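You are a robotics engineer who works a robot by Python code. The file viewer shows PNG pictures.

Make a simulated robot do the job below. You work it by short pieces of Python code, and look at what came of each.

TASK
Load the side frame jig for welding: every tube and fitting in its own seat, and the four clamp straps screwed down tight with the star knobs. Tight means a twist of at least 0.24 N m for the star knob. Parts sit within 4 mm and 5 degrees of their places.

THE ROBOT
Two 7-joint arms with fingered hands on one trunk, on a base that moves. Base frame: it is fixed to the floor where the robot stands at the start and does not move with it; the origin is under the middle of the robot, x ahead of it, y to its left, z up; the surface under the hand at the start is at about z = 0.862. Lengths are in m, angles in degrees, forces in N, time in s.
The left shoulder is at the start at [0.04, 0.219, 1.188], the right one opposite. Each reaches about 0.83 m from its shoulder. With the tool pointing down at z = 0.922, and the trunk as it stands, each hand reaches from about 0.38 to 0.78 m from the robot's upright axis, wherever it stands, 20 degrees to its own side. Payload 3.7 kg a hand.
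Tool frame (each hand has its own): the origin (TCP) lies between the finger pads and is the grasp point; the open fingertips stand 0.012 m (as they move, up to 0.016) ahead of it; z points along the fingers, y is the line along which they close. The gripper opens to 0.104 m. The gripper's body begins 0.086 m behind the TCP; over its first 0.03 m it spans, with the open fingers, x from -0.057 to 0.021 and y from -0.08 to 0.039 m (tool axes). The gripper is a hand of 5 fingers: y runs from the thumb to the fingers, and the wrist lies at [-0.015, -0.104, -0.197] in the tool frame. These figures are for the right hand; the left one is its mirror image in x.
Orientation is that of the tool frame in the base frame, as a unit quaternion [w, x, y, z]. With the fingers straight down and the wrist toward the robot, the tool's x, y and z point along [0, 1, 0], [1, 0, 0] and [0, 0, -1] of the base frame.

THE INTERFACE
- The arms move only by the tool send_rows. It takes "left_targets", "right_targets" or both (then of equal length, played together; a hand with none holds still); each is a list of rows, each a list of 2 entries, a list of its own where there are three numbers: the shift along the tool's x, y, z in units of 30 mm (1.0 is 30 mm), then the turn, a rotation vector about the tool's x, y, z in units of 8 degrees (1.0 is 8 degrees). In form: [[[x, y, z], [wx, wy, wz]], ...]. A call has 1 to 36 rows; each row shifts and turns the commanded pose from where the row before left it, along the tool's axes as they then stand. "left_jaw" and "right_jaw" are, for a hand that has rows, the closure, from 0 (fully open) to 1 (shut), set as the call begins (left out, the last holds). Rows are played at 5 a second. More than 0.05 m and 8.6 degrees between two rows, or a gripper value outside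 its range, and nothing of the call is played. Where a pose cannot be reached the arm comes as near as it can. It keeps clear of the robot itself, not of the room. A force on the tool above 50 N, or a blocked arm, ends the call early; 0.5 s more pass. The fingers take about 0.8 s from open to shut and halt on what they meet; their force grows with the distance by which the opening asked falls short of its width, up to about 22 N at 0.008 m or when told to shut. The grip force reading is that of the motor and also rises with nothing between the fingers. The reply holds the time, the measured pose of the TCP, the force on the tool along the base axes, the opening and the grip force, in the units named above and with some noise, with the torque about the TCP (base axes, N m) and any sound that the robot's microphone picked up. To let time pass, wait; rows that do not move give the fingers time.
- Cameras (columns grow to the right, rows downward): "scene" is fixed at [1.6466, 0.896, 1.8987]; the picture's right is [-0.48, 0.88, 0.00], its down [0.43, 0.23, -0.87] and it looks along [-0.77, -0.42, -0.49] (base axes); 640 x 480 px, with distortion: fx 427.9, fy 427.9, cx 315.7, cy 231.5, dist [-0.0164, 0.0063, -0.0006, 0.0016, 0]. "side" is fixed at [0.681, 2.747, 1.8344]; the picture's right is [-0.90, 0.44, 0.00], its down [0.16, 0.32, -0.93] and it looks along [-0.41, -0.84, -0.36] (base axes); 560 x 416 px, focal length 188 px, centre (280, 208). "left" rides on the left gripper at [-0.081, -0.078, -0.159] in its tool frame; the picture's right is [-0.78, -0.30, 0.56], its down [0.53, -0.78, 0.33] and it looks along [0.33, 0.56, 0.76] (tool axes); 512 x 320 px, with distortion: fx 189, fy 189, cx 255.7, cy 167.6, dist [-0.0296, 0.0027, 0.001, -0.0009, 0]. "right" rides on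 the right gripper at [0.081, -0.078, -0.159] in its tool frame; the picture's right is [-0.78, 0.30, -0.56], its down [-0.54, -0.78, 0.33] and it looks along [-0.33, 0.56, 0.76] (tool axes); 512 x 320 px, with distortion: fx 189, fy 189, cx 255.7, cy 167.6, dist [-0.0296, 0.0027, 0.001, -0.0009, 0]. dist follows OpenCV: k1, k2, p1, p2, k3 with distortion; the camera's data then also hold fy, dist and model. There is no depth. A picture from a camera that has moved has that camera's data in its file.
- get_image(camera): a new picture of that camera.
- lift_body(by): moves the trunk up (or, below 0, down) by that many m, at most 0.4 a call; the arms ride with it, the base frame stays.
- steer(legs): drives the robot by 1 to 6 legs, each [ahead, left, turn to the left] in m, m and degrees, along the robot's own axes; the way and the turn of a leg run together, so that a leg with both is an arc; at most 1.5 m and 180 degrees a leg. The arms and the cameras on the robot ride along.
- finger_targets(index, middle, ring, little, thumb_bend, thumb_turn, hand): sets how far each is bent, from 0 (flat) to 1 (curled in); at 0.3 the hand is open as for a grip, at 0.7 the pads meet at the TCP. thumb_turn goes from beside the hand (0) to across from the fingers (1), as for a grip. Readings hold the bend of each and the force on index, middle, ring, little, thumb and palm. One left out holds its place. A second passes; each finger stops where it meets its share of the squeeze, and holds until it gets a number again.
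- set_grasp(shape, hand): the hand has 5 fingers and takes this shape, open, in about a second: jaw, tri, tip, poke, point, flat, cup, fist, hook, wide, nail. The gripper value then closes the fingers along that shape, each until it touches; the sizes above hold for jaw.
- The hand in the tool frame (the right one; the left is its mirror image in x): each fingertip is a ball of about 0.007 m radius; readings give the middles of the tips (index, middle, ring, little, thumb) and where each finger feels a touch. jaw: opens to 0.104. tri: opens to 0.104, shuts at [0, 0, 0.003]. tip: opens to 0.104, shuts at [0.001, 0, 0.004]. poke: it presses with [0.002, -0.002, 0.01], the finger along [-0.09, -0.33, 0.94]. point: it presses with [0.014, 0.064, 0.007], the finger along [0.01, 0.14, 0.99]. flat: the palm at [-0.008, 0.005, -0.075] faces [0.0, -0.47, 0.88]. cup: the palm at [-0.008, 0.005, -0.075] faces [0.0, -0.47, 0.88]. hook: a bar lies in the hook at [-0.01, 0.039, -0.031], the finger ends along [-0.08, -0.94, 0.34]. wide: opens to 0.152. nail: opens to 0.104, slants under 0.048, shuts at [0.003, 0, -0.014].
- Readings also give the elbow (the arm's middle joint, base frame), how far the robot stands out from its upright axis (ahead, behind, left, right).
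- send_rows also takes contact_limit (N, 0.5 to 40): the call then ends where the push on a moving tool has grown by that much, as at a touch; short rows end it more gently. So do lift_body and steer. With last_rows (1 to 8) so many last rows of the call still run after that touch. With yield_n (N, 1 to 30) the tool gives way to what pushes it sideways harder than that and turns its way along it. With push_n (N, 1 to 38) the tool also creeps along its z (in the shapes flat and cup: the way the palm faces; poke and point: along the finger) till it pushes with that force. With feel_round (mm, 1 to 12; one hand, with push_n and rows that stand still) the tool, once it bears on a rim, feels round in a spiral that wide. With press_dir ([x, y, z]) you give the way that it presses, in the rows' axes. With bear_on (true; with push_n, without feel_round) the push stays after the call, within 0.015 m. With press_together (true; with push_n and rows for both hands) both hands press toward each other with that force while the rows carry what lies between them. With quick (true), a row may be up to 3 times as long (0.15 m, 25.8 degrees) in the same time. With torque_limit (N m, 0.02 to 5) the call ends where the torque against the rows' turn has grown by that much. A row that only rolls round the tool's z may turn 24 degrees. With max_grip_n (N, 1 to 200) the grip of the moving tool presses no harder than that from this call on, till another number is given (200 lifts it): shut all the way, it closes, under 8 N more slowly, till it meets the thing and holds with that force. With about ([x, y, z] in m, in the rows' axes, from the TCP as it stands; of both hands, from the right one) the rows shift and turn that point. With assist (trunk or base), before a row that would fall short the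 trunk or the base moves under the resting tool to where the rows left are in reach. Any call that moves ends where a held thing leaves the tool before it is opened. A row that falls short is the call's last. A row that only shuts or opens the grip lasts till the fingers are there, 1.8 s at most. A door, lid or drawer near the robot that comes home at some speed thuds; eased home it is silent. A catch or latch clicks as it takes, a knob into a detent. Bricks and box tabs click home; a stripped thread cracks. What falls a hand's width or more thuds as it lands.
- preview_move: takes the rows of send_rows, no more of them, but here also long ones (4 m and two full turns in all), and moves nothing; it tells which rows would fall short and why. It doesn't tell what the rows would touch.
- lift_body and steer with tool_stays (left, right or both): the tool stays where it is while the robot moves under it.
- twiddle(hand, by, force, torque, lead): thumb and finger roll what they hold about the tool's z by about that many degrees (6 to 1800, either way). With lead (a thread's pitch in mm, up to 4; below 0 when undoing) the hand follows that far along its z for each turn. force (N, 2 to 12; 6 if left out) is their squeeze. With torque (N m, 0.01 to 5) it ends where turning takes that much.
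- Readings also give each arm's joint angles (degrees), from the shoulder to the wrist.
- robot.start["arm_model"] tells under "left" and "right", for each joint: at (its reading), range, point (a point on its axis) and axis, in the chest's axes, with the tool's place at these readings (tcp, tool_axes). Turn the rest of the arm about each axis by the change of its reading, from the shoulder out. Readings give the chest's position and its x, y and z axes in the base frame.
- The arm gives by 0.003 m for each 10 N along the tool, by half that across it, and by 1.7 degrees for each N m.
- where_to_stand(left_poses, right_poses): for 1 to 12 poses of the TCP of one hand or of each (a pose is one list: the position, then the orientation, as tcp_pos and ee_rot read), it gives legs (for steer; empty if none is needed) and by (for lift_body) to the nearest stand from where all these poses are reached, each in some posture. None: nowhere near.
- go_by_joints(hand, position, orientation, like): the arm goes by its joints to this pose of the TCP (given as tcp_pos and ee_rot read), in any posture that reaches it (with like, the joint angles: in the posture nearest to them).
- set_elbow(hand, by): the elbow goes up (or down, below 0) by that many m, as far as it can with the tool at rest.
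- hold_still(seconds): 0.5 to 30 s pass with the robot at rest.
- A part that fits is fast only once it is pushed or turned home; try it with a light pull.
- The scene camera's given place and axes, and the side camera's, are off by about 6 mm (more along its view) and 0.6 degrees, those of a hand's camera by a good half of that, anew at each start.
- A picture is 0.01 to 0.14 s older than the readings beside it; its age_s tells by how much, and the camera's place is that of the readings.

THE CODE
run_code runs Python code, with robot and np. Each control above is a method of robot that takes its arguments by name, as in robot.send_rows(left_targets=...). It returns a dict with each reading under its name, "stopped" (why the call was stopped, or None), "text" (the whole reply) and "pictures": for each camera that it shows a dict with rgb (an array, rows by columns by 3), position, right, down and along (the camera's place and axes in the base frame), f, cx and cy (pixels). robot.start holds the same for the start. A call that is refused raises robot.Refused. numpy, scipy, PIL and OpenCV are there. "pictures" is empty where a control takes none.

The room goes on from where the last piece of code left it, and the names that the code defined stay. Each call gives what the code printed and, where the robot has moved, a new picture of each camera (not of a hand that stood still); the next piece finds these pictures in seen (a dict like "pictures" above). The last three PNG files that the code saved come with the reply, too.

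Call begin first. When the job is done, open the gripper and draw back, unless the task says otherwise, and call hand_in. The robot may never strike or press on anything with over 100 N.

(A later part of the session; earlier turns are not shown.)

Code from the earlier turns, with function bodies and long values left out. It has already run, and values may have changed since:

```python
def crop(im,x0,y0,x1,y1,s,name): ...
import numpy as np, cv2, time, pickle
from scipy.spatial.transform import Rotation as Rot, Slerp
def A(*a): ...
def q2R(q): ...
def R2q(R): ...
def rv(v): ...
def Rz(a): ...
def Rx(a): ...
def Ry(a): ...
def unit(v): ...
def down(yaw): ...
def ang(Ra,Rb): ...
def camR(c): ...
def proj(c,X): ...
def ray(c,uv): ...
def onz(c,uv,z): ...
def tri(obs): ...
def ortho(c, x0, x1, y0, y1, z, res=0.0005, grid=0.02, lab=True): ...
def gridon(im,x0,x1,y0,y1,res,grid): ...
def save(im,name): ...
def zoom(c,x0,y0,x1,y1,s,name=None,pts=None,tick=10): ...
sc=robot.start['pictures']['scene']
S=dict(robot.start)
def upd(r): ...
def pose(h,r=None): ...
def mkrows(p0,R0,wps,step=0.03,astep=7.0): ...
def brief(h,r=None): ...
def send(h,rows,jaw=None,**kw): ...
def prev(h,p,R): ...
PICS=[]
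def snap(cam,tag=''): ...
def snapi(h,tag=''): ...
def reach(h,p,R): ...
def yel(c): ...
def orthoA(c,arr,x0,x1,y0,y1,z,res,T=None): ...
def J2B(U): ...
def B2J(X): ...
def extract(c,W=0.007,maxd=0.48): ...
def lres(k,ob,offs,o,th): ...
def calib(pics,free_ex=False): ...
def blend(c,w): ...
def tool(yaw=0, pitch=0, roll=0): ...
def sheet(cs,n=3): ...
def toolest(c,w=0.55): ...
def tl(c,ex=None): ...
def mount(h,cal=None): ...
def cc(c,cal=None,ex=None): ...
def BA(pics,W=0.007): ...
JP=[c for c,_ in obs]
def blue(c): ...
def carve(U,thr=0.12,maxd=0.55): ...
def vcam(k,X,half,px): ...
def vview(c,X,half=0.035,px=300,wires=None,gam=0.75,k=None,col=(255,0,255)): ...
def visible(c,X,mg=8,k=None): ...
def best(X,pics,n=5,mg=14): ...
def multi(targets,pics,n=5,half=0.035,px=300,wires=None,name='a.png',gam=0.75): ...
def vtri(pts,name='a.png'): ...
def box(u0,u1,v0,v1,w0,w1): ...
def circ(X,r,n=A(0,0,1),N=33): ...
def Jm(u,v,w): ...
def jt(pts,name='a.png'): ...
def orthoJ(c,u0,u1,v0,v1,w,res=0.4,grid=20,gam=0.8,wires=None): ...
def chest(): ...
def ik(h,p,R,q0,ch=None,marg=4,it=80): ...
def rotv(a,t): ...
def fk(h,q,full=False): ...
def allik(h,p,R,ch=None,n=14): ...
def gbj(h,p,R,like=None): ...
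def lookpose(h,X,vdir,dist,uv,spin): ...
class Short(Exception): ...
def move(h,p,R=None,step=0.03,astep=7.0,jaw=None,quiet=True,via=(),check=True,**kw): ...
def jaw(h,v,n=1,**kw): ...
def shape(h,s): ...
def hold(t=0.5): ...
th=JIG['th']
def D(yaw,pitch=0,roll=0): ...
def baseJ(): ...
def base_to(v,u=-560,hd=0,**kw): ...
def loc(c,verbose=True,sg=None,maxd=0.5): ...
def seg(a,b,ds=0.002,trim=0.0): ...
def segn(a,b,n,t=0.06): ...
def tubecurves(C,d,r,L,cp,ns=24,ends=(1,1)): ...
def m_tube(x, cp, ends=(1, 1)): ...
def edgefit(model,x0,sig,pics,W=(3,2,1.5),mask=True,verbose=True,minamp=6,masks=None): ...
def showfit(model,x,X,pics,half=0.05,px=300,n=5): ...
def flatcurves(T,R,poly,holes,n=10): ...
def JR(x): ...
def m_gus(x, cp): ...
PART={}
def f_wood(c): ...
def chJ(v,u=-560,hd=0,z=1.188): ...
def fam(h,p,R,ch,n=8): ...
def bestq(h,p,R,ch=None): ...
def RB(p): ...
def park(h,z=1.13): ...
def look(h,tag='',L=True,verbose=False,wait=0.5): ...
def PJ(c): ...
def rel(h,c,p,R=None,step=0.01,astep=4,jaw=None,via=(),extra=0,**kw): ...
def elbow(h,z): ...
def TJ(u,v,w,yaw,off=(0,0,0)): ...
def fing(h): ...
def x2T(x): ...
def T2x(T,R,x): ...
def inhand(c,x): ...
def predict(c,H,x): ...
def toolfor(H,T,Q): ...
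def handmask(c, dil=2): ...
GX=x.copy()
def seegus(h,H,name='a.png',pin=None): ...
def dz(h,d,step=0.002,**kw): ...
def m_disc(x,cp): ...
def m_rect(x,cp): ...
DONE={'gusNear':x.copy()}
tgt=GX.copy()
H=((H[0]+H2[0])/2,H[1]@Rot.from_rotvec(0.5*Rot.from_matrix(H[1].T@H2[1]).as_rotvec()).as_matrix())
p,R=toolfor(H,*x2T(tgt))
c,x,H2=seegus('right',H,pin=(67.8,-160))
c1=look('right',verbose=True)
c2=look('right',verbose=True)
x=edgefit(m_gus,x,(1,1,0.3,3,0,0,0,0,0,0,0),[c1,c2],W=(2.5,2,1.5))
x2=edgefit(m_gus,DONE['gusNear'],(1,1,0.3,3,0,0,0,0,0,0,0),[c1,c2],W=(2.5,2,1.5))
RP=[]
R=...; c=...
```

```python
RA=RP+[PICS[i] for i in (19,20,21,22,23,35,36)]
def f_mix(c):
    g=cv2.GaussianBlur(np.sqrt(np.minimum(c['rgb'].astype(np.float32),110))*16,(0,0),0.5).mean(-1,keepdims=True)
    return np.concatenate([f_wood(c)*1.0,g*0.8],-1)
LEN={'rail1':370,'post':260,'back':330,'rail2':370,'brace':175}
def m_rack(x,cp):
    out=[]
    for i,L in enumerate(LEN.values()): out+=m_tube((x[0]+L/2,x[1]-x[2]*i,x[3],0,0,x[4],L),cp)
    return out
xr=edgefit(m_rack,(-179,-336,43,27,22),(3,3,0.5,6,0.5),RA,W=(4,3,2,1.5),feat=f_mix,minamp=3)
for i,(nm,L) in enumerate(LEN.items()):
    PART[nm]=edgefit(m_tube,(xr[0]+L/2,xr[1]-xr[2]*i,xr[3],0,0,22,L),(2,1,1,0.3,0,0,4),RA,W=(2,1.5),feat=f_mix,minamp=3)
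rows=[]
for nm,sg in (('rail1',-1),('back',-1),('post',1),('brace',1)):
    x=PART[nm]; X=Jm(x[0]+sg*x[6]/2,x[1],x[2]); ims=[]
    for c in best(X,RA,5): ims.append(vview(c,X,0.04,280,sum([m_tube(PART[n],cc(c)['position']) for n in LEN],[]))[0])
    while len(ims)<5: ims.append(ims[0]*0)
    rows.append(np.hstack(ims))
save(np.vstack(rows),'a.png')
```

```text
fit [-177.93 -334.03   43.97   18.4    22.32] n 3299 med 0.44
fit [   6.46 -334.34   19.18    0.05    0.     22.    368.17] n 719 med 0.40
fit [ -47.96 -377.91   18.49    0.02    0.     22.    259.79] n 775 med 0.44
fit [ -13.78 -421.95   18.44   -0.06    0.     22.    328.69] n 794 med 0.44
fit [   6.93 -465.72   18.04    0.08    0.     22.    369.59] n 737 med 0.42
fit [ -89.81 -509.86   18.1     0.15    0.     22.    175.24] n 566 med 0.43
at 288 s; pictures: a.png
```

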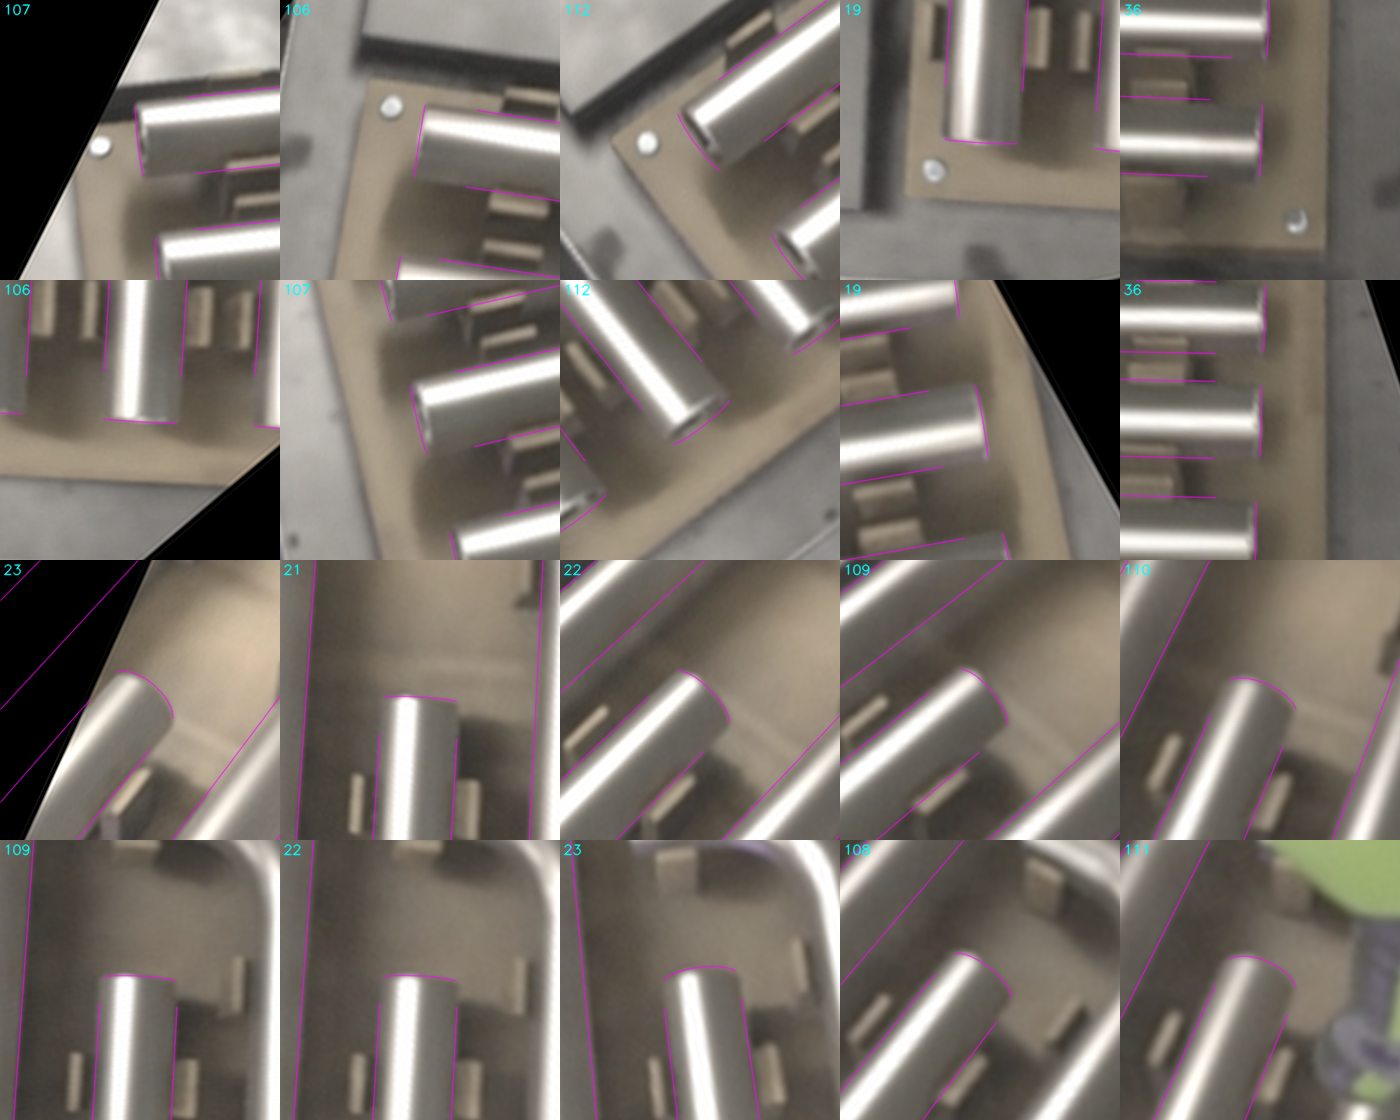

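```python
def m_bent(x,cp):
    # corner u,v,w,yaw,pitch,roll, long, short, bend radius ; long leg toward -u, short leg toward +v
    Ll,Ls,Rb=x[6:9]/1000; T,Q=x2T(x); r=0.011
    out=tubecurves(T+Q@A(-(Ll+Rb)/2,0,0),Q[:,0],r,Ll-Rb,cp,24,(1,0))+tubecurves(T+Q@A(0,(Ls+Rb)/2,0),Q[:,1],r,Ls-Rb,cp,6,(0,1))
    t=np.linspace(0,np.pi/2,12); C=np.c_[-Rb+Rb*np.sin(t),Rb-Rb*np.cos(t),0*t]@Q.T+T; d=np.c_[np.cos(t),np.sin(t),0*t]@Q.T
    s=np.cross(d,cp-C); s/=np.linalg.norm(s,axis=1,keepdims=True)
    return out+[C+r*s,C-r*s]
ps=[PICS[i] for i in (108,109,22,23,107,111,21,36,110)]
xb=edgefit(m_bent,(52,-554,18.3,0,0,0,190,60,38),(3,2,0.5,1,0,0,3,3,4),ps,W=(4,3,2,1.5),feat=f_mix,minamp=3); PART['bent']=xb
rows=[showfit(m_bent,xb,Jm(30,-535,18),ps,0.05,300)]
def m_box(x,cp):
    # u0,u1,v0,v1,top : top rectangle and the silhouette / visible verticals
    P=[(x[0],x[2]),(x[1],x[2]),(x[1],x[3]),(x[0],x[3])]
    out=[segn(Jm(*P[i],x[4]),Jm(*P[(i+1)%4],x[4]),6,0.2) for i in range(4)]
    c=B2J(cp)*1000; far=np.argmax([np.hypot(p[0]-c[0],p[1]-c[1]) for p in P])
    return out+[segn(Jm(*P[i],2),Jm(*P[i],x[4]-4),6) for i in range(4) if i!=far]
JA=JP+[PICS[i] for i in (101,102,103,104,105,106)]
BOX={}
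for nm,U in [('backN',(-162,-155,197.5,213.5,31)),('backF',(180,187,197.5,213.5,31)),('postF',(139,146,-197.7,-181.7,31)),('caster',(-193,-186,-198,-182,31)),('lever',(-110.5,-94.5,290,297,31)),('sockL',(161,168,122.5,138.5,31)),('sockR',(161,168,-127.6,-111.6,31)),('bent',(-102,-95,-270,-254,31))]:
    X=Jm((U[0]+U[1])/2,(U[2]+U[3])/2,25); ps=best(X,JA,10); print(nm,end=' '); x=edgefit(m_box,U,(2,2,2,2,3),ps,W=(2.5,2,1.5),minamp=3); BOX[nm]=x
    if nm in('backN','postF','sockL'): rows.append(showfit(m_box,x,X,ps,0.025,300))
save(np.vstack(rows),'a.png')
```

```text
fit [  51.73 -553.75   18.25    0.08    0.      0.    188.56   60.27   35.59] n 563 med 0.45
backN fit [-161.24 -154.7   197.51  213.91   27.94] n 339 med 0.49
backF fit [179.95 186.74 197.84 213.5   27.86] n 347 med 0.52
postF fit [ 139.97  146.83 -197.52 -181.44   28.18] n 379 med 0.50
caster fit [-193.38 -186.04 -197.47 -181.42   28.06] n 263 med 0.44
lever fit [-110.85  -93.87  290.16  297.03   28.26] n 373 med 0.53
sockL fit [162.11 170.12 122.99 138.89  28.02] n 349 med 0.51
sockR fit [ 162.27  169.16 -127.42 -110.88   28.53] n 366 med 0.52
bent fit [-101.69  -94.31 -269.33 -253.83   28.46] n 398 med 0.59
at 288 s; pictures: a.png
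```

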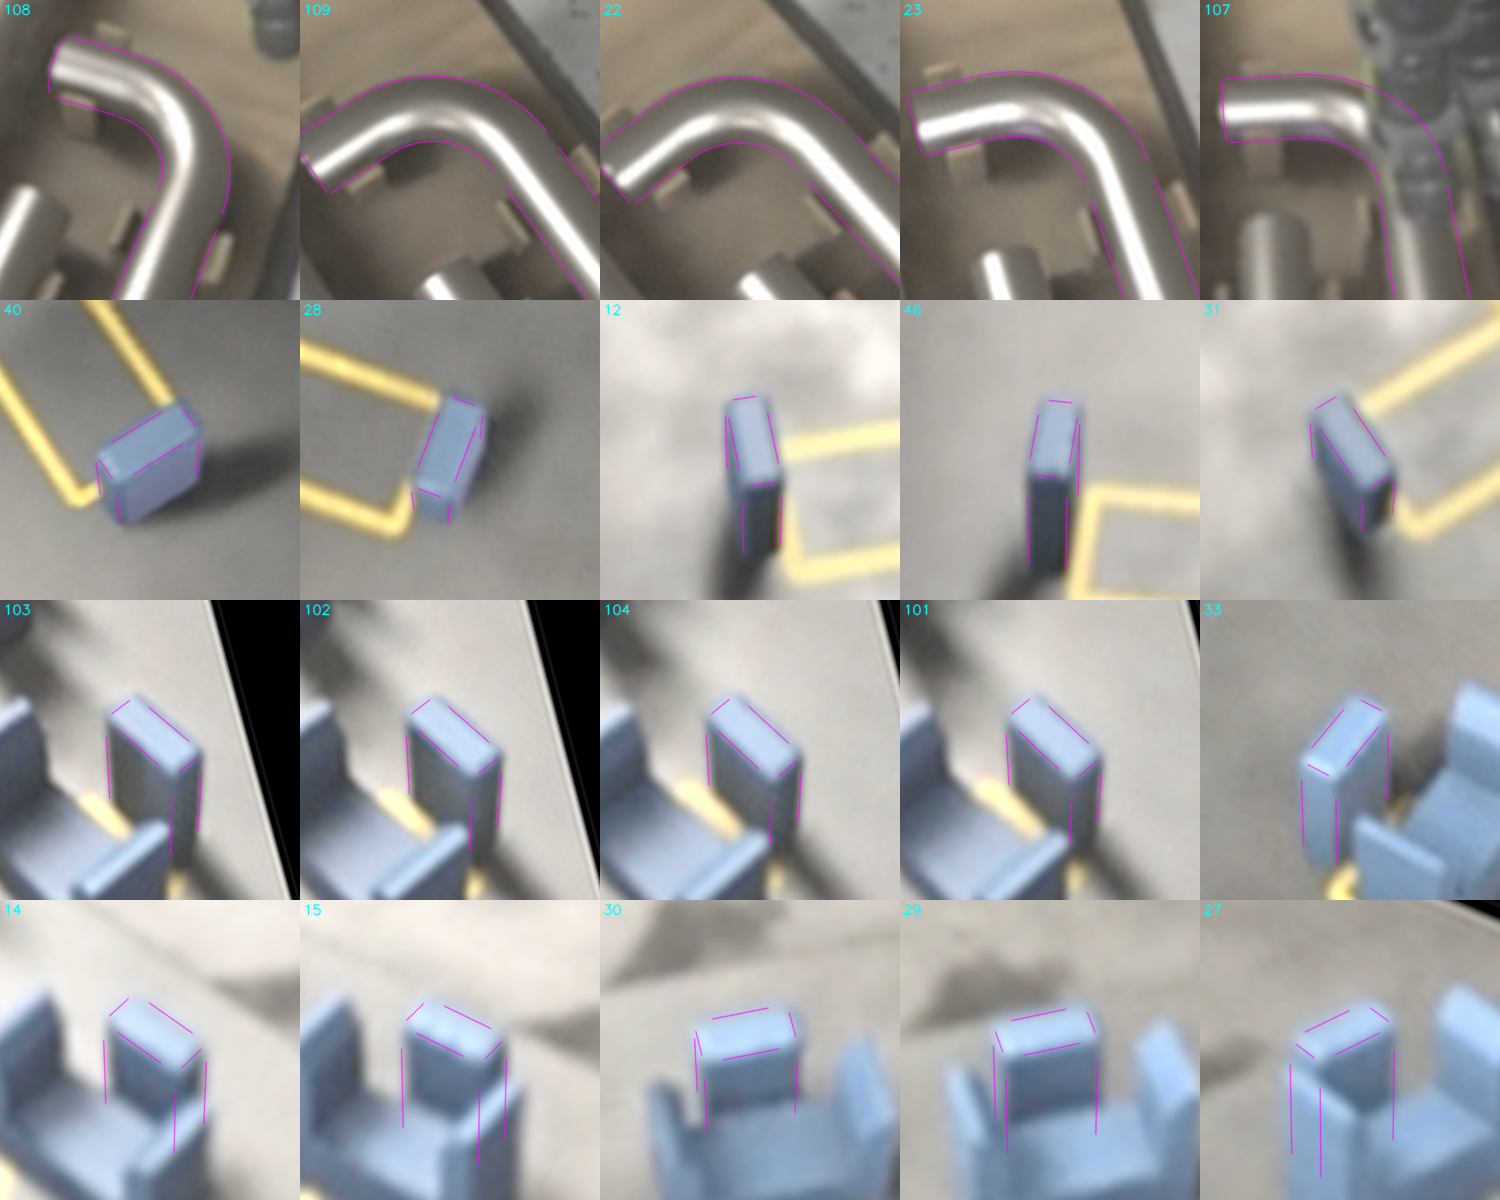

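```python
WC=27.3
TG={'back':A(12.6,205.4,WC,0,0,22,330),'post':A(7.6,-189.7,WC,0,0,22,260),'caster':A(-153.5,-189.8,WC,0,0,32,60),'rail2':A(97.6,7.85,WC,90,0,22,370),'rail1':A(-102.5,7.85,WC,90,0,22,370),
    'brace':A(-2.45,100.45,WC,0,0,22,175),'sockL':A(135.1,130.5,WC,0,0,25,50),'sockR':A(135.1,-119.6,WC,0,0,25,50),'lever':A(-102.5,252.9,WC,90,0,22,70)}
for i,(nm,L) in enumerate(LEN.items()): PART[nm]=A(-177.8+L/2,-334-43.95*i,18.3,0,0,22,L)
PART['bent']=A(51.8,-553.8,18.3,0,0,0,189,60,35.5); TG['bent']=A(97.6,-261.9,WC,0,0,0,189,60,35.5)
print('side table corner',B2J(onz(sc,A(47,214),0.85))*1000,B2J(onz(sc,A(72,300),0))*1000)
for hd in (0,15,30):
    for v in(-300,-400,-500):
        print(hd,v,bestq('right',Jm(-34,-554,22),D(90,12),chJ(v,-565,hd)),bestq('right',Jm(12,-262,31),D(90,12),chJ(v,-565,hd)))
```

```text
side table corner [  -80.313  -1451.159    -12.6961] [ -216.6484 -1848.2562  -862.6961]
0 -300 (39, [66, 46, -72, 59, 125, -76, -88], 1.1) (34, [77, 11, -90, 47, 129, -56, -72], 1.12)
0 -400 (47, [64, 40, -69, 69, 117, -68, -75], 1.08) (15, [77, -8, -90, 26, 130, -57, -74], 1.12)
0 -500 (53, [65, 30, -72, 70, 111, -61, -65], 1.07) None
15 -300 (41, [38, 68, -42, 76, 123, -74, -84], 1.09) (58, [63, 36, -66, 71, 106, -57, -56], 1.07)
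15 -400 (49, [42, 61, -47, 85, 115, -66, -70], 1.07) (46, [75, 23, -87, 61, 118, -45, -55], 1.11)
15 -500 (56, [52, 52, -59, 88, 108, -57, -58], 1.07) (26, [77, 3, -90, 38, 124, -46, -59], 1.12)
30 -300 (20, [105, 98, -127, 85, 144, -63, -97], 1.17) (56, [51, 60, -57, 88, 107, -50, -51], 1.09)
30 -400 (20, [78, 90, -103, 96, 144, -47, -88], 1.18) (63, [61, 46, -68, 81, 101, -47, -41], 1.08)
30 -500 (44, [36, 77, -53, 100, 120, -44, -62], 1.13) (54, [75, 31, -87, 66, 110, -38, -41], 1.12)
at 288 s; pictures: none, as the robot has not moved
```

```python
def tubeT(x,s,yaw,pitch=0,zc=3.0):
    R=D(yaw,pitch); d=Rz(th+x[3])@A(1,0,0); return Jm(*x[:3])+d*s/1000-R@A(0,0,zc/1000),R
move('right',Jm(-60,-350,150),D(70),step=0.04)
base_to(-390,-565,15)
jaw('right',0.71,2); print(fing('right'))
p,R=tubeT(PART['bent'],-86,90,12)
move('right',p+A(0,0,0.045),R,step=0.03,via=[(p+A(0,0,0.09),R)]); print(S['right_joint angles'],S['right_elbow'])
c=look('right',verbose=True); c['mask']=handmask(c); print(PJ(c))
r=rel('right',c,p,R,step=0.005,via=[(p+A(0,0,0.028),R)],contact_limit=4); c=look('right'); c['mask']=handmask(c); print(PJ(c),B2J(p)*1000,S['right_mean force'],fing('right'))
P,Rr=tl(c); save(np.hstack([vview(c,P,0.06,500,m_bent(PART['bent'],cc(c)['position']))[0],vview(c,P,0.06,500)[0]]),'a.png')
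```

```text
base [-566. -385.] 15.1 None
open 31.0 grip 0.1 ff [0.0, 0.0, 0.0, 0.0, 0.0, 0.0] tips [[9.1, 20.7, 3.7], [-9.1, 21.3, 3.9], [-0.4, -22.1, 3.4]]
[62.5, 68.7, -69.5, 87.4, 126.6, -61.9, -71.9] [0.3731, -0.7697, 1.1351]
113 no lines
[ -33.6071 -554.6707   65.9437    9.3152   -9.4397   89.5658]
STOP stopped in row 10 (right hand): the force on the tool changed by as much as was asked; the commanded pose now lies on the row's line, as far along as the tool got
[ -34.9027 -555.4199   25.3402    9.2804   -9.5845   89.5069] [ -34.2    -554.4237   21.2344] [0.45, -1.99, 0.79] open 30.7 grip 0.0 ff [0.2, 1.7, 0.1, 0.0, 0.0, 0.1] tips [[9.1, 22.4, 4.4], [-9.4, 21.2, 3.3], [-0.9, -22.4, 3.2]]
at 300 s; pictures: scene, right, left, side, a.png
```

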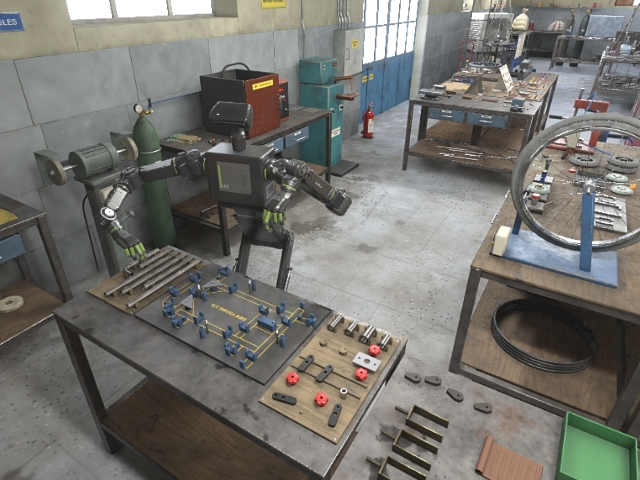

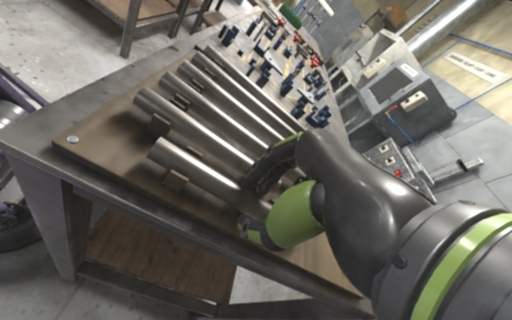

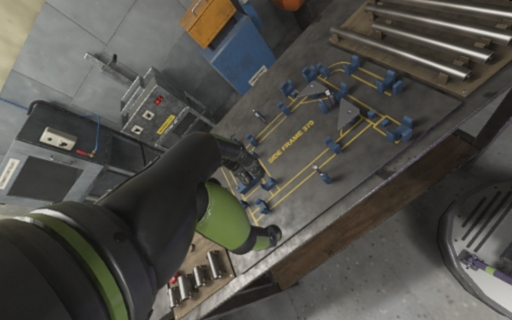

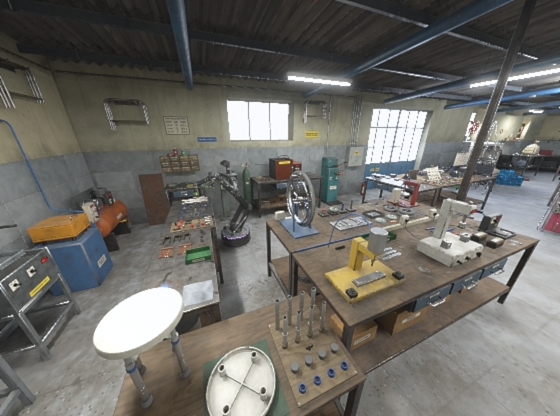

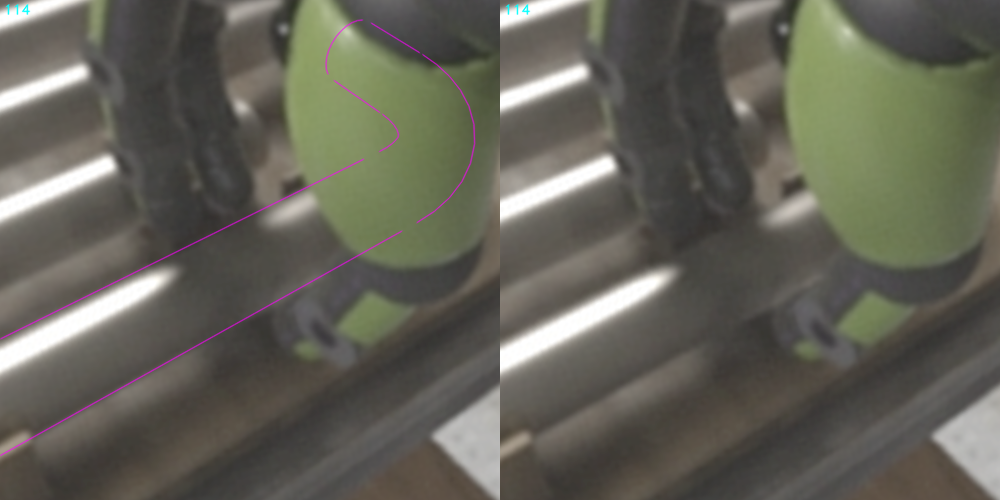

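```python
p2=p+Rz(th)@A(0,-0.0026,0); P,Rr=tl(c)
r=rel('right',c,p2,R,step=0.002,via=[(A(p2[0],p2[1],P[2]),R)],contact_limit=5); c=look('right'); print(PJ(c),S['right_mean force'],fing('right'))
r=jaw('right',1.0,1,max_grip_n=22); c=look('right'); c['mask']=handmask(c); print(PJ(c),fing('right'),S['right_mean force'],S['right_torque'])
x=edgefit(m_bent,PART['bent'],(1.5,1,0.3,0.5,0,0,0,0,0),[c],feat=f_mix,minamp=3); H=inhand(c,x); print(H[0]*1000)
P,Rr=tl(c); save(np.hstack([vview(c,P-A(0.04,0,0),0.08,500,m_bent(x,cc(c)['position']))[0],vview(c,P,0.06,500)[0]]),'a.png')
```

```text
[ -34.4126 -557.5984   22.9937    9.629    -9.3836   89.8986] [0.74, -2.01, 3.28] open 31.2 grip 0.1 ff [0.0, 3.8, 0.0, 0.0, 0.0, 0.1] tips [[9.1, 22.4, 4.4], [-9.0, 21.9, 4.5], [-0.9, -22.4, 3.2]]
[ -34.9923 -557.2623   22.3496    9.536    -9.0148   90.0031] open 19.2 grip 22.2 ff [8.6, 8.8, 0.1, 0.0, 17.8, 0.0] tips [[8.5, 18.6, 3.9], [-10.2, 18.3, 3.5], [0.2, -13.9, 1.7]] [-0.2, -0.15, 0.57] [0.02, 0.02, 0.04]
fit [  52.06 -553.9    18.26   -0.11    0.      0.    189.     60.     35.5 ] n 42 med 0.28
[-87.0894   1.9724   4.1375]
at 304 s; pictures: scene, right, side, a.png
```

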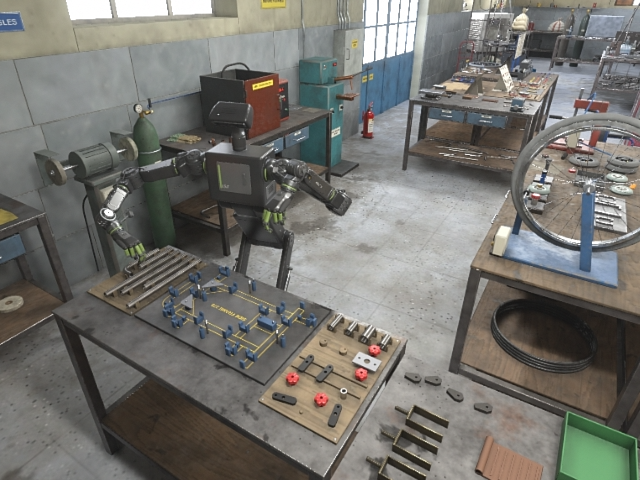

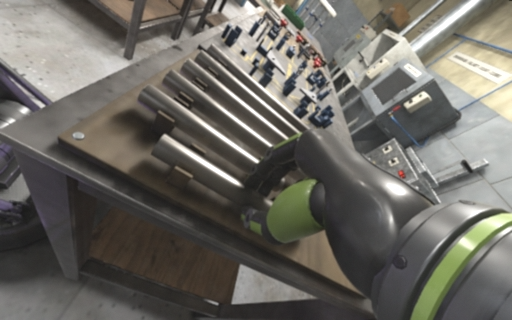

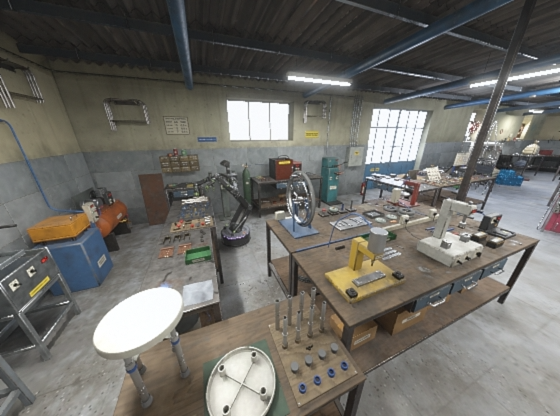

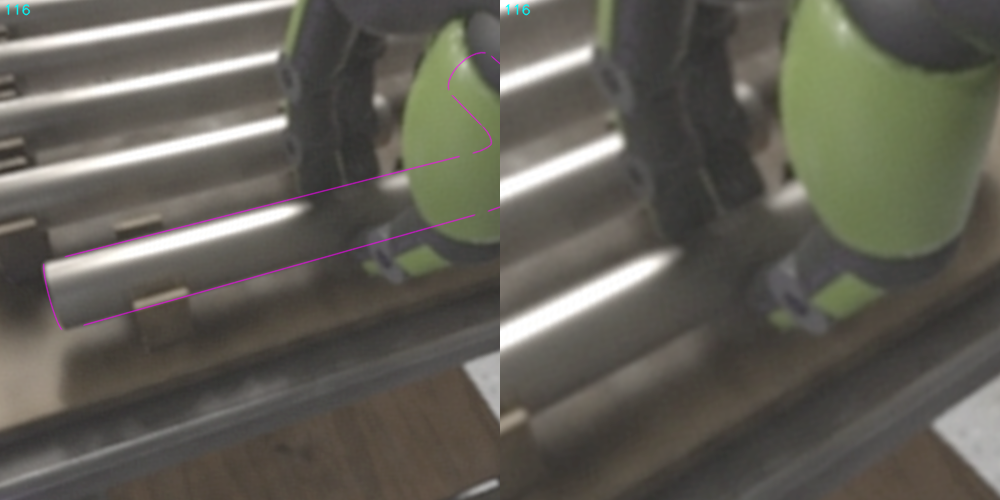

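```python
r=dz('right',22,0.004,contact_limit=8); print(r['stopped'])
c=look('right'); c['mask']=handmask(c); print(PJ(c),fing('right'),S['right_mean force'],S['right_torque'])
x=edgefit(m_bent,predict(c,H,x),(1,1,1,1,2,0,0,0,0),[c],feat=f_mix,minamp=3); H2=inhand(c,x); print(H2[0]*1000,ang(H[1],H2[1]))
cs=snap('scene'); 
P,Rr=tl(c); save(np.hstack([vview(c,P-A(0.04,0,0),0.08,500,m_bent(x,cc(c)['position']))[0],zoom(cs,100,230,180,310,6.25)]),'a.png')
```

```text
None
[ -34.6862 -556.8615   43.9452    9.55     -9.0189   89.9273] open 19.0 grip 21.8 ff [8.3, 8.1, 0.1, 0.1, 17.1, 0.1] tips [[8.5, 18.6, 3.9], [-10.8, 16.8, 2.1], [0.2, -13.9, 1.7]] [0.0, -0.16, -1.61] [0.0, 0.03, 0.0]
fit [  52.85 -554.32   39.23   -0.03   -1.59    0.01  189.     60.     35.5 ] n 44 med 0.40
[-87.5723   1.1605   4.5841] 1.5791924617701785
at 306 s; pictures: scene, right, side, a.png
```

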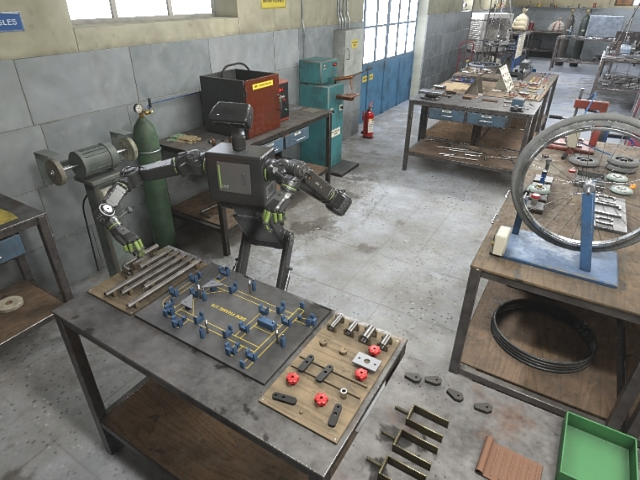

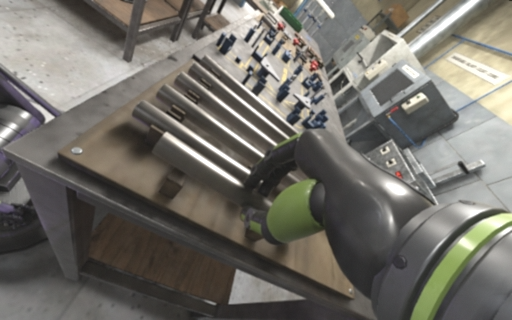

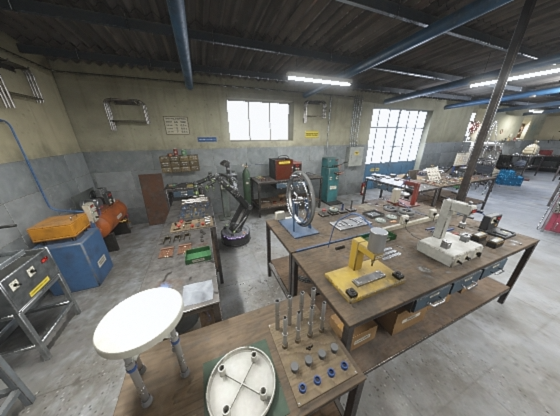

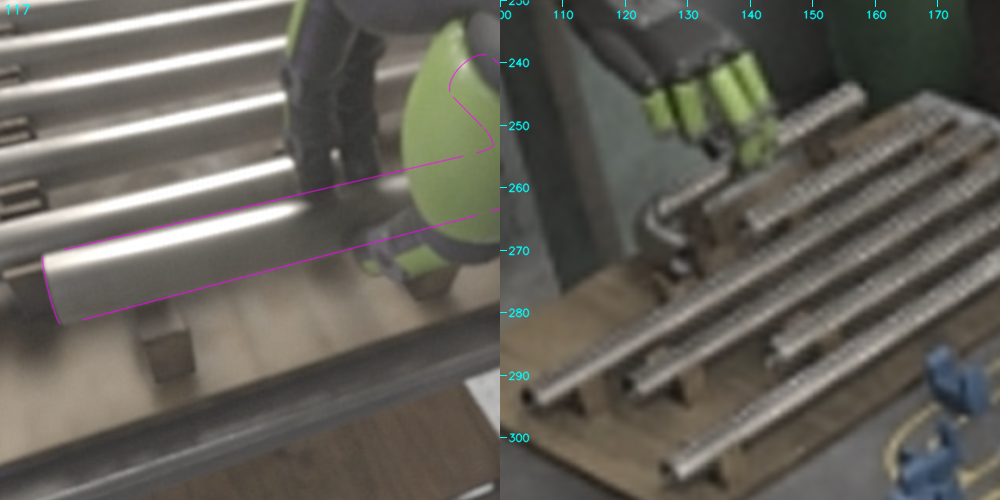

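```python
H=H2; BX=x.copy()
tgt=TG['bent'].copy(); tgt[2]=55; p,R=toolfor(H,*x2T(tgt)); P,Rr=pose('right')
move('right',p,R,step=0.02,astep=3,via=[(P+A(0,0,0.05),Rr),(p+A(0,0,0.04),R)])
move('left',Jm(0,-70,130),D(-50),step=0.04); print(S['left_elbow'],S['left_joint angles'])
def look2(hs,**kw):
    hold(0.5); out=[]
    for h in hs:
        c=look(h,wait=0,**kw); c['mask']=handmask(c); out.append(c)
    return out
def maskother(c,o):
    # hide the other hand (picture o holds its pose and tips) in picture c
    k=cc(c); P,R=tl(o); s=1 if o['cam']=='right' else -1; m=c['mask']
    def cap(a,b,r):
        for t in np.linspace(0,1,8):
            X=P+R@(a+(b-a)*t); uv=proj(k,X)
            if np.isfinite(uv).all(): cv2.circle(m,tuple(np.round(uv).astype(int)),int(np.ceil(r*k['f']/max((X-k['position'])@k['along'],0.05)*1.2)),0,-1)
    for i,t in enumerate(o['tips']):
        if i==4: j=t+A(0,-0.012,-0.021); cap(t,j,0.009); cap(j,A(0,-0.035,-0.075),0.013)
        else:
            j=A(t[0],max(t[1],0)*0.6+0.028,-0.034); cap(t,j,0.009); cap(j,A(t[0],0.03,-0.08),0.011)
    cap(A(-0.015*s,0.02,-0.09),A(-0.015*s,-0.104,-0.197),0.045)
cr,cl=look2(['right','left'],verbose=True); maskother(cl,cr); maskother(cr,cl)
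def f_soft(c): return cv2.GaussianBlur(np.sqrt(np.minimum(c['rgb'].astype(np.float32),130))*16,(0,0),0.5)
x=edgefit(m_bent,predict(cr,H,BX),(1,1,1.5,1,2,4,0,0,0),[cr,cl],feat=f_soft,minamp=3,W=(2.5,2,1.5)); H2=inhand(cr,x); print(H2[0]*1000,ang(H[1],H2[1]))
save(np.vstack([showfit(m_bent,x,Jm(10,-250,55),[cr,cl],0.12,600,2),np.hstack([vview(cl,Jm(85,-235,50),0.05,400,m_bent(x,cc(cl)['position']))[0],vview(cl,Jm(85,-235,50),0.05,400)[0],vview(cr,Jm(-80,-262,50),0.05,400,m_bent(x,cc(cr)['position']))[0]])]),'a.png')
```

```text
[0.3609, 0.0851, 1.0988] [69.5, 23.1, -39.2, 57.7, 75.2, -84.9, -43.5]
119 loc n 86 med 0.04 [-0.12 -0.77 -0.57 -0.03  0.   -0.05]
120 loc n 136 med 0.05 [ 0.54 -0.6   0.18  0.    0.02 -0.06]
fit [  99.37 -263.75   57.86   -0.52    1.42    4.23  189.     60.     35.5 ] n 108 med 0.56
[-88.0632   0.4977   2.1637] 4.3127696163830365
at 313 s; pictures: scene, right, left, side, a.png
```

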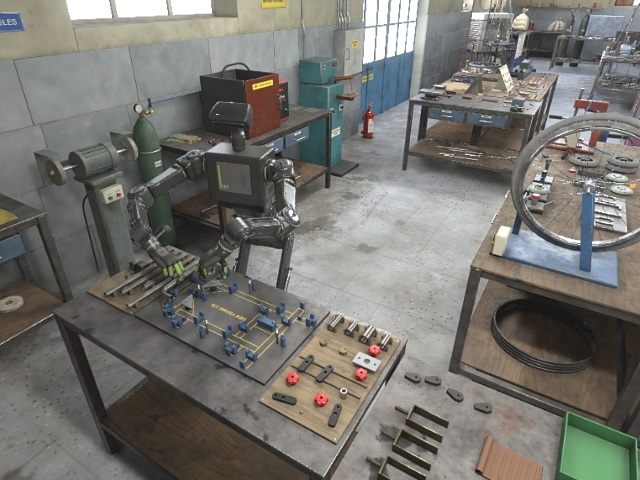

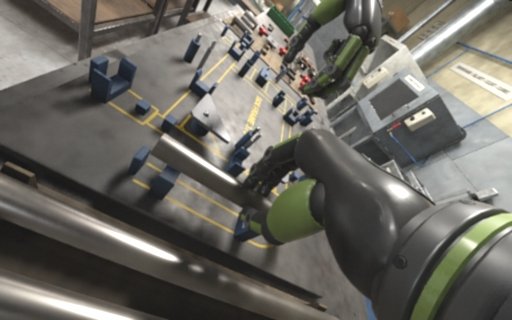

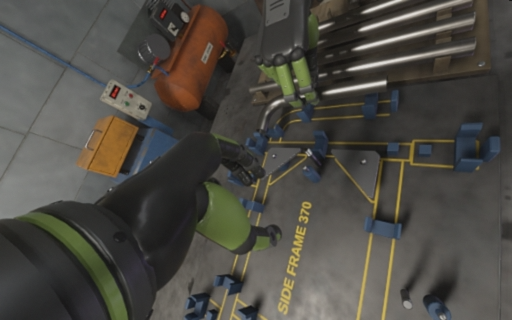

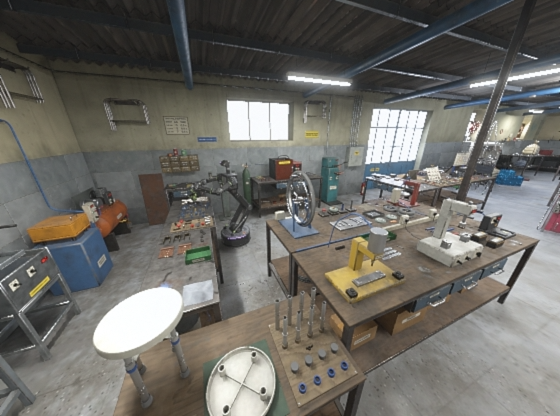

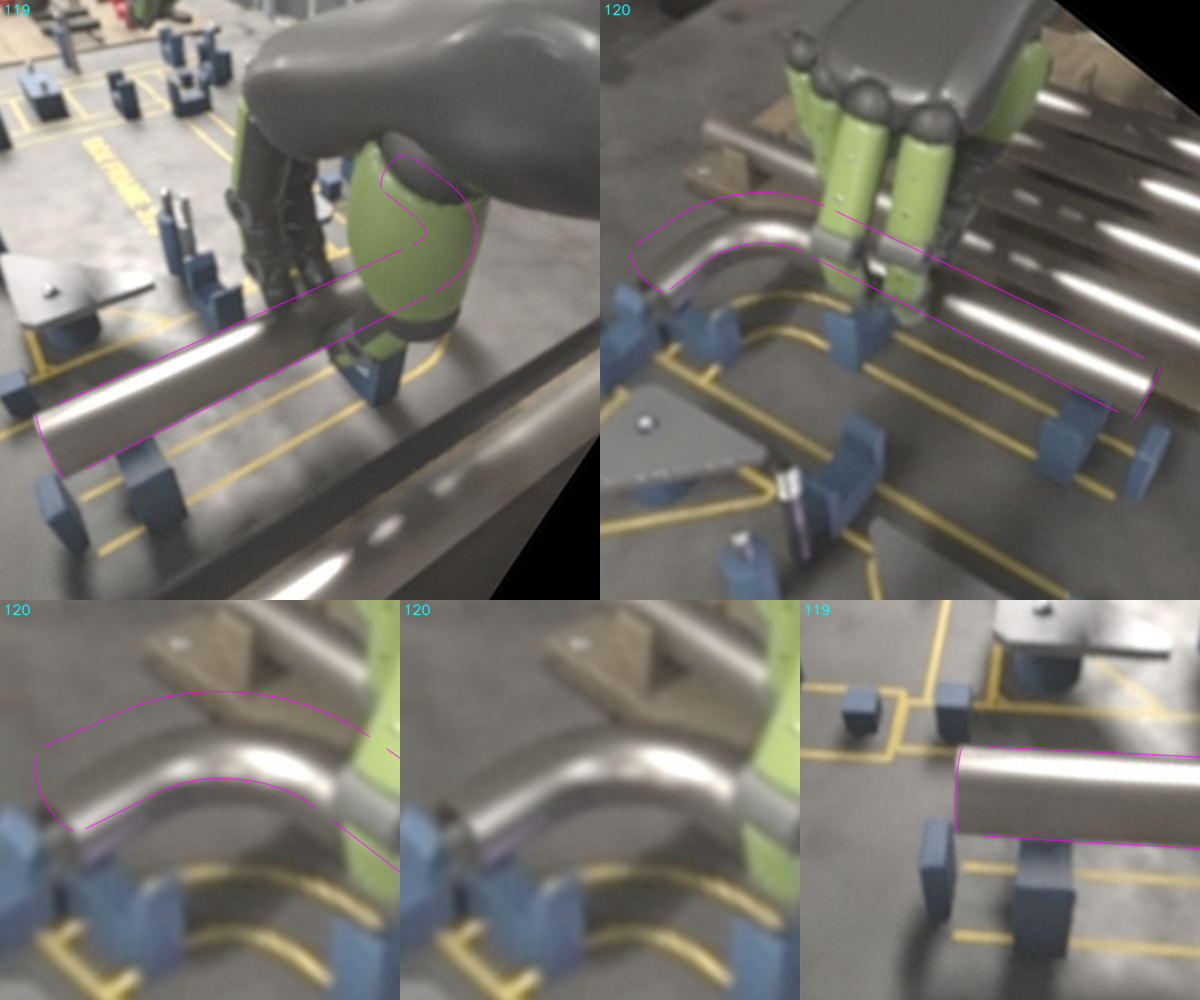

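```python
def rotabout(x,C,w):
    T,Q=x2T(x); Rw=rv(Rz(th)@A(*w)); return T2x(C+Rw@(T-C),Rw@Q,x)
P,Rr=tl(cr); C=P+Rr@A(0,0.002,0.004); x0=predict(cr,H,BX); print(x0)
ims=[]
for pit in (2,4,6):
    x1=rotabout(x0,C,(0,pit,0))
    x=edgefit(m_bent,x1,(1,1,1.5,1,1,3,0,0,0),[cr,cl],feat=f_soft,minamp=3,W=(1.5,1.5))
    ims.append(np.hstack([vview(cl,Jm(70,-245,50),0.055,360,m_bent(x,cc(cl)['position']))[0],vview(cl,Jm(-50,-262,55),0.055,360,m_bent(x,cc(cl)['position']))[0],vview(cr,Jm(-40,-262,55),0.065,360,m_bent(x,cc(cr)['position']))[0]]))
save(np.vstack(ims),'a.png'); print(fing('right'),S['right_torque'])
```

```text
[  98.9251 -262.597    55.6186   -0.2494   -0.0146    0.1711  189.       60.       35.5   ]
fit [  99.11 -261.31   50.58    0.2    -1.59    0.03  189.     60.     35.5 ] n 99 med 0.34
fit [  99.23 -262.01   49.29    0.71   -4.1     1.88  189.     60.     35.5 ] n 83 med 0.44
fit [  98.94 -261.83   48.65    0.19   -5.92    2.66  189.     60.     35.5 ] n 86 med 0.47
open 18.8 grip 22.4 ff [9.3, 7.9, 0.1, 0.1, 17.9, 0.0] tips [[9.2, 17.1, 2.7], [-10.8, 16.8, 2.1], [0.1, -12.6, 2.1]] [-0.05, 0.0, 0.01]
at 313 s; pictures: a.png
```

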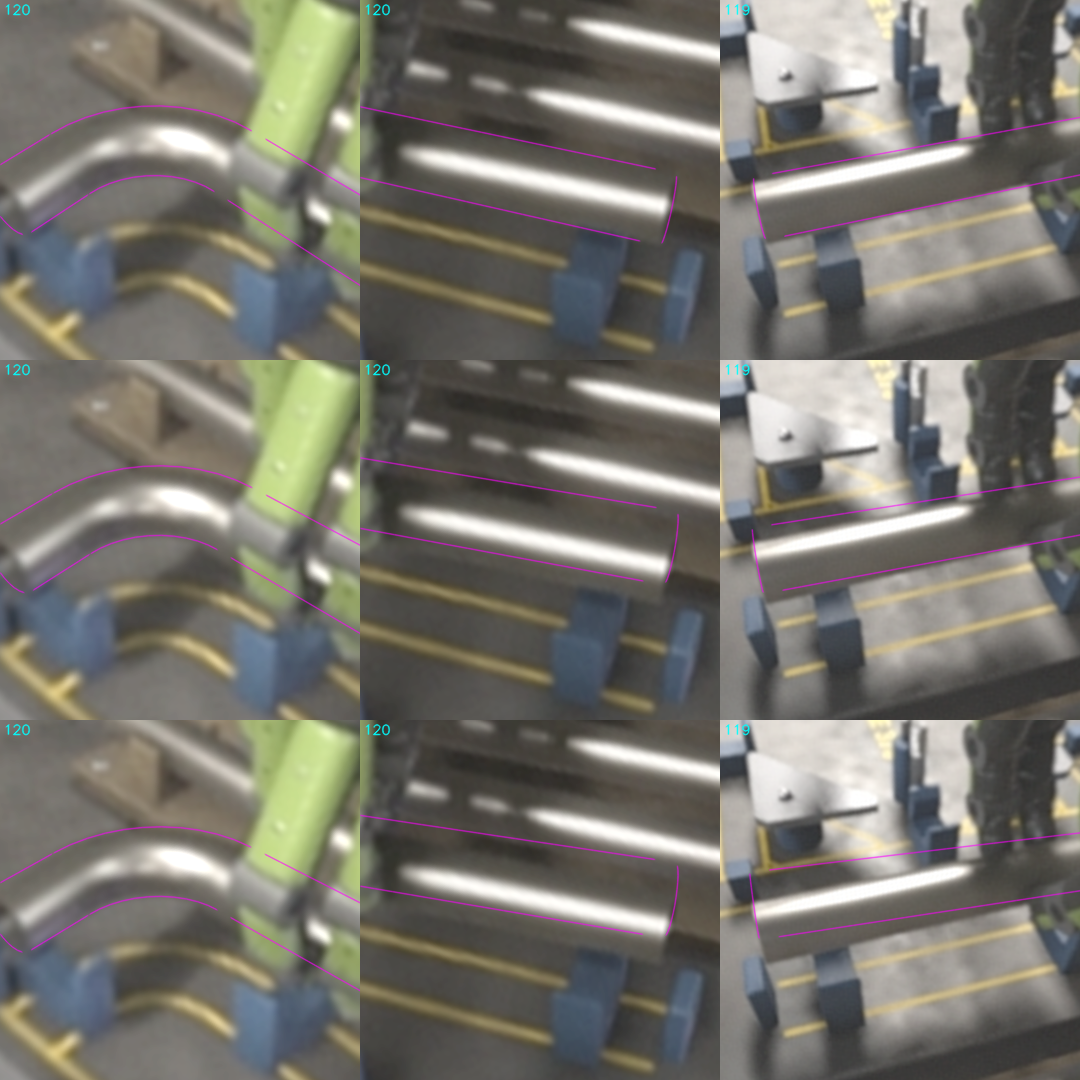

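```python
x=edgefit(m_bent,rotabout(x0,C,(0,2,0)),(1,1,1.5,1,1,3,0,0,0),[cr,cl],feat=f_soft,minamp=3,W=(1.5,1.5)); H=inhand(cr,x); print(H[0]*1000, H[0]*1000+H[1]@A(-87,0,0))
tgt=TG['bent'].copy(); tgt[2]=25; p,R=toolfor(H,*x2T(tgt))
r=rel('right',cr,p,R,step=0.003,astep=1,via=[(p+A(0,0,0.022),R)],contact_limit=5)
cr,cl=look2(['right','left']); maskother(cl,cr); maskother(cr,cl); print(fing('right'),S['right_mean force'])
x=edgefit(m_bent,predict(cr,H,BX),(1,1,1.5,1,1,3,0,0,0),[cr,cl],feat=f_soft,minamp=3,W=(1.5,1.5))
save(np.hstack([vview(cl,Jm(70,-245,27),0.055,400,m_bent(x,cc(cl)['position']))[0],vview(cl,Jm(-50,-262,27),0.055,400,m_bent(x,cc(cl)['position']))[0],vview(cr,Jm(-40,-262,27),0.065,400,m_bent(x,cc(cr)['position']))[0]]),'a.png')
```

```text
fit [  99.11 -261.31   50.58    0.2    -1.59    0.03  189.     60.     35.5 ] n 99 med 0.34
[-87.6516   1.3696   9.7839] [-0.7598  2.0862  5.5055]
STOP stopped in row 11 (right hand): the force on the tool changed by as much as was asked; the commanded pose now lies on the row's line, as far along as the tool got
open 18.9 grip 21.9 ff [9.7, 8.2, 0.1, 0.0, 18.2, 0.1] tips [[8.4, 16.8, 3.2], [-10.8, 16.8, 2.1], [-1.6, -13.1, 1.7]] [-0.89, 0.36, -0.78]
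fit [  96.97 -261.22   28.12    0.24    0.06    1.06  189.     60.     35.5 ] n 113 med 0.34
at 317 s; pictures: scene, right, side, a.png
```

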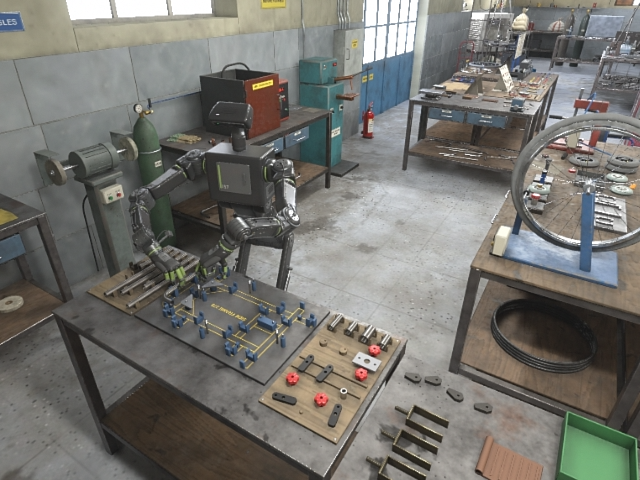

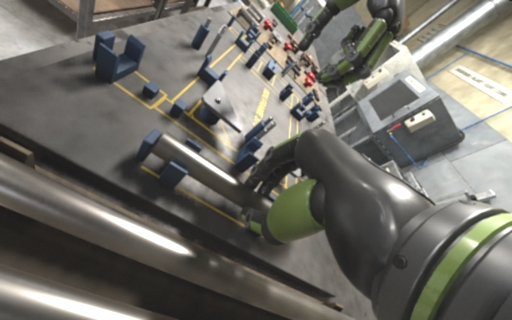

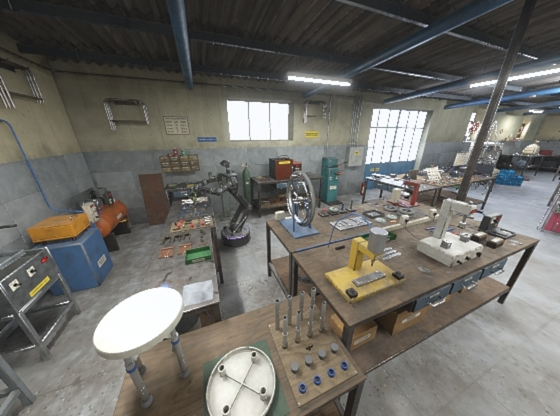

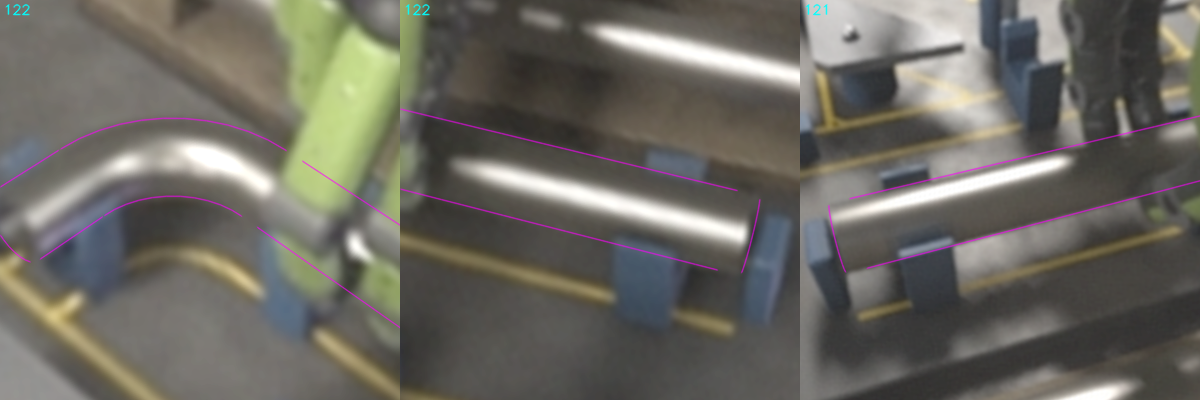

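```python
jaw('right',0.68,2); print(fing('right')); r=dz('right',70,0.012,contact_limit=6); print(r['stopped'])
cr,cl=look2(['right','left']); maskother(cl,cr); maskother(cr,cl)
x=edgefit(m_bent,TG['bent'],(1,1,1,1,1,2,0,0,0),[cr,cl],feat=f_soft,minamp=3,W=(1.5,1.5)); DONE['bent']=x
save(showfit(m_bent,x,Jm(10,-250,27),[cr,cl],0.12,500,2),'a.png')
park('left')
for hd in (0,15):
    for v in(-100,0,100,200):
        print(hd,v,bestq('right',Jm(10,100,31),D(90,20),chJ(v,-565,hd)))
```

```text
open 34.9 grip 0.2 ff [0.0, 0.0, 0.0, 0.1, 0.1, 0.0] tips [[9.2, 22.7, 3.9], [-9.3, 22.9, 4.2], [0.4, -25.9, 2.7]]
None
fit [  96.81 -261.01   28.4     0.31    0.13    1.67  189.     60.     35.5 ] n 142 med 0.37
0 -100 None
0 0 (27, [75, 4, -89, 40, 137, -53, -79], 1.11)
0 100 (41, [68, 18, -73, 50, 123, -61, -77], 1.08)
0 200 (44, [65, 27, -64, 51, 120, -71, -82], 1.07)
15 -100 (38, [73, 15, -85, 52, 126, -41, -64], 1.1)
15 0 (52, [62, 29, -67, 67, 112, -50, -61], 1.06)
15 100 (55, [52, 40, -52, 73, 109, -60, -65], 1.04)
15 200 (47, [48, 50, -46, 72, 117, -68, -75], 1.05)
at 324 s; pictures: scene, right, left, side, a.png
```

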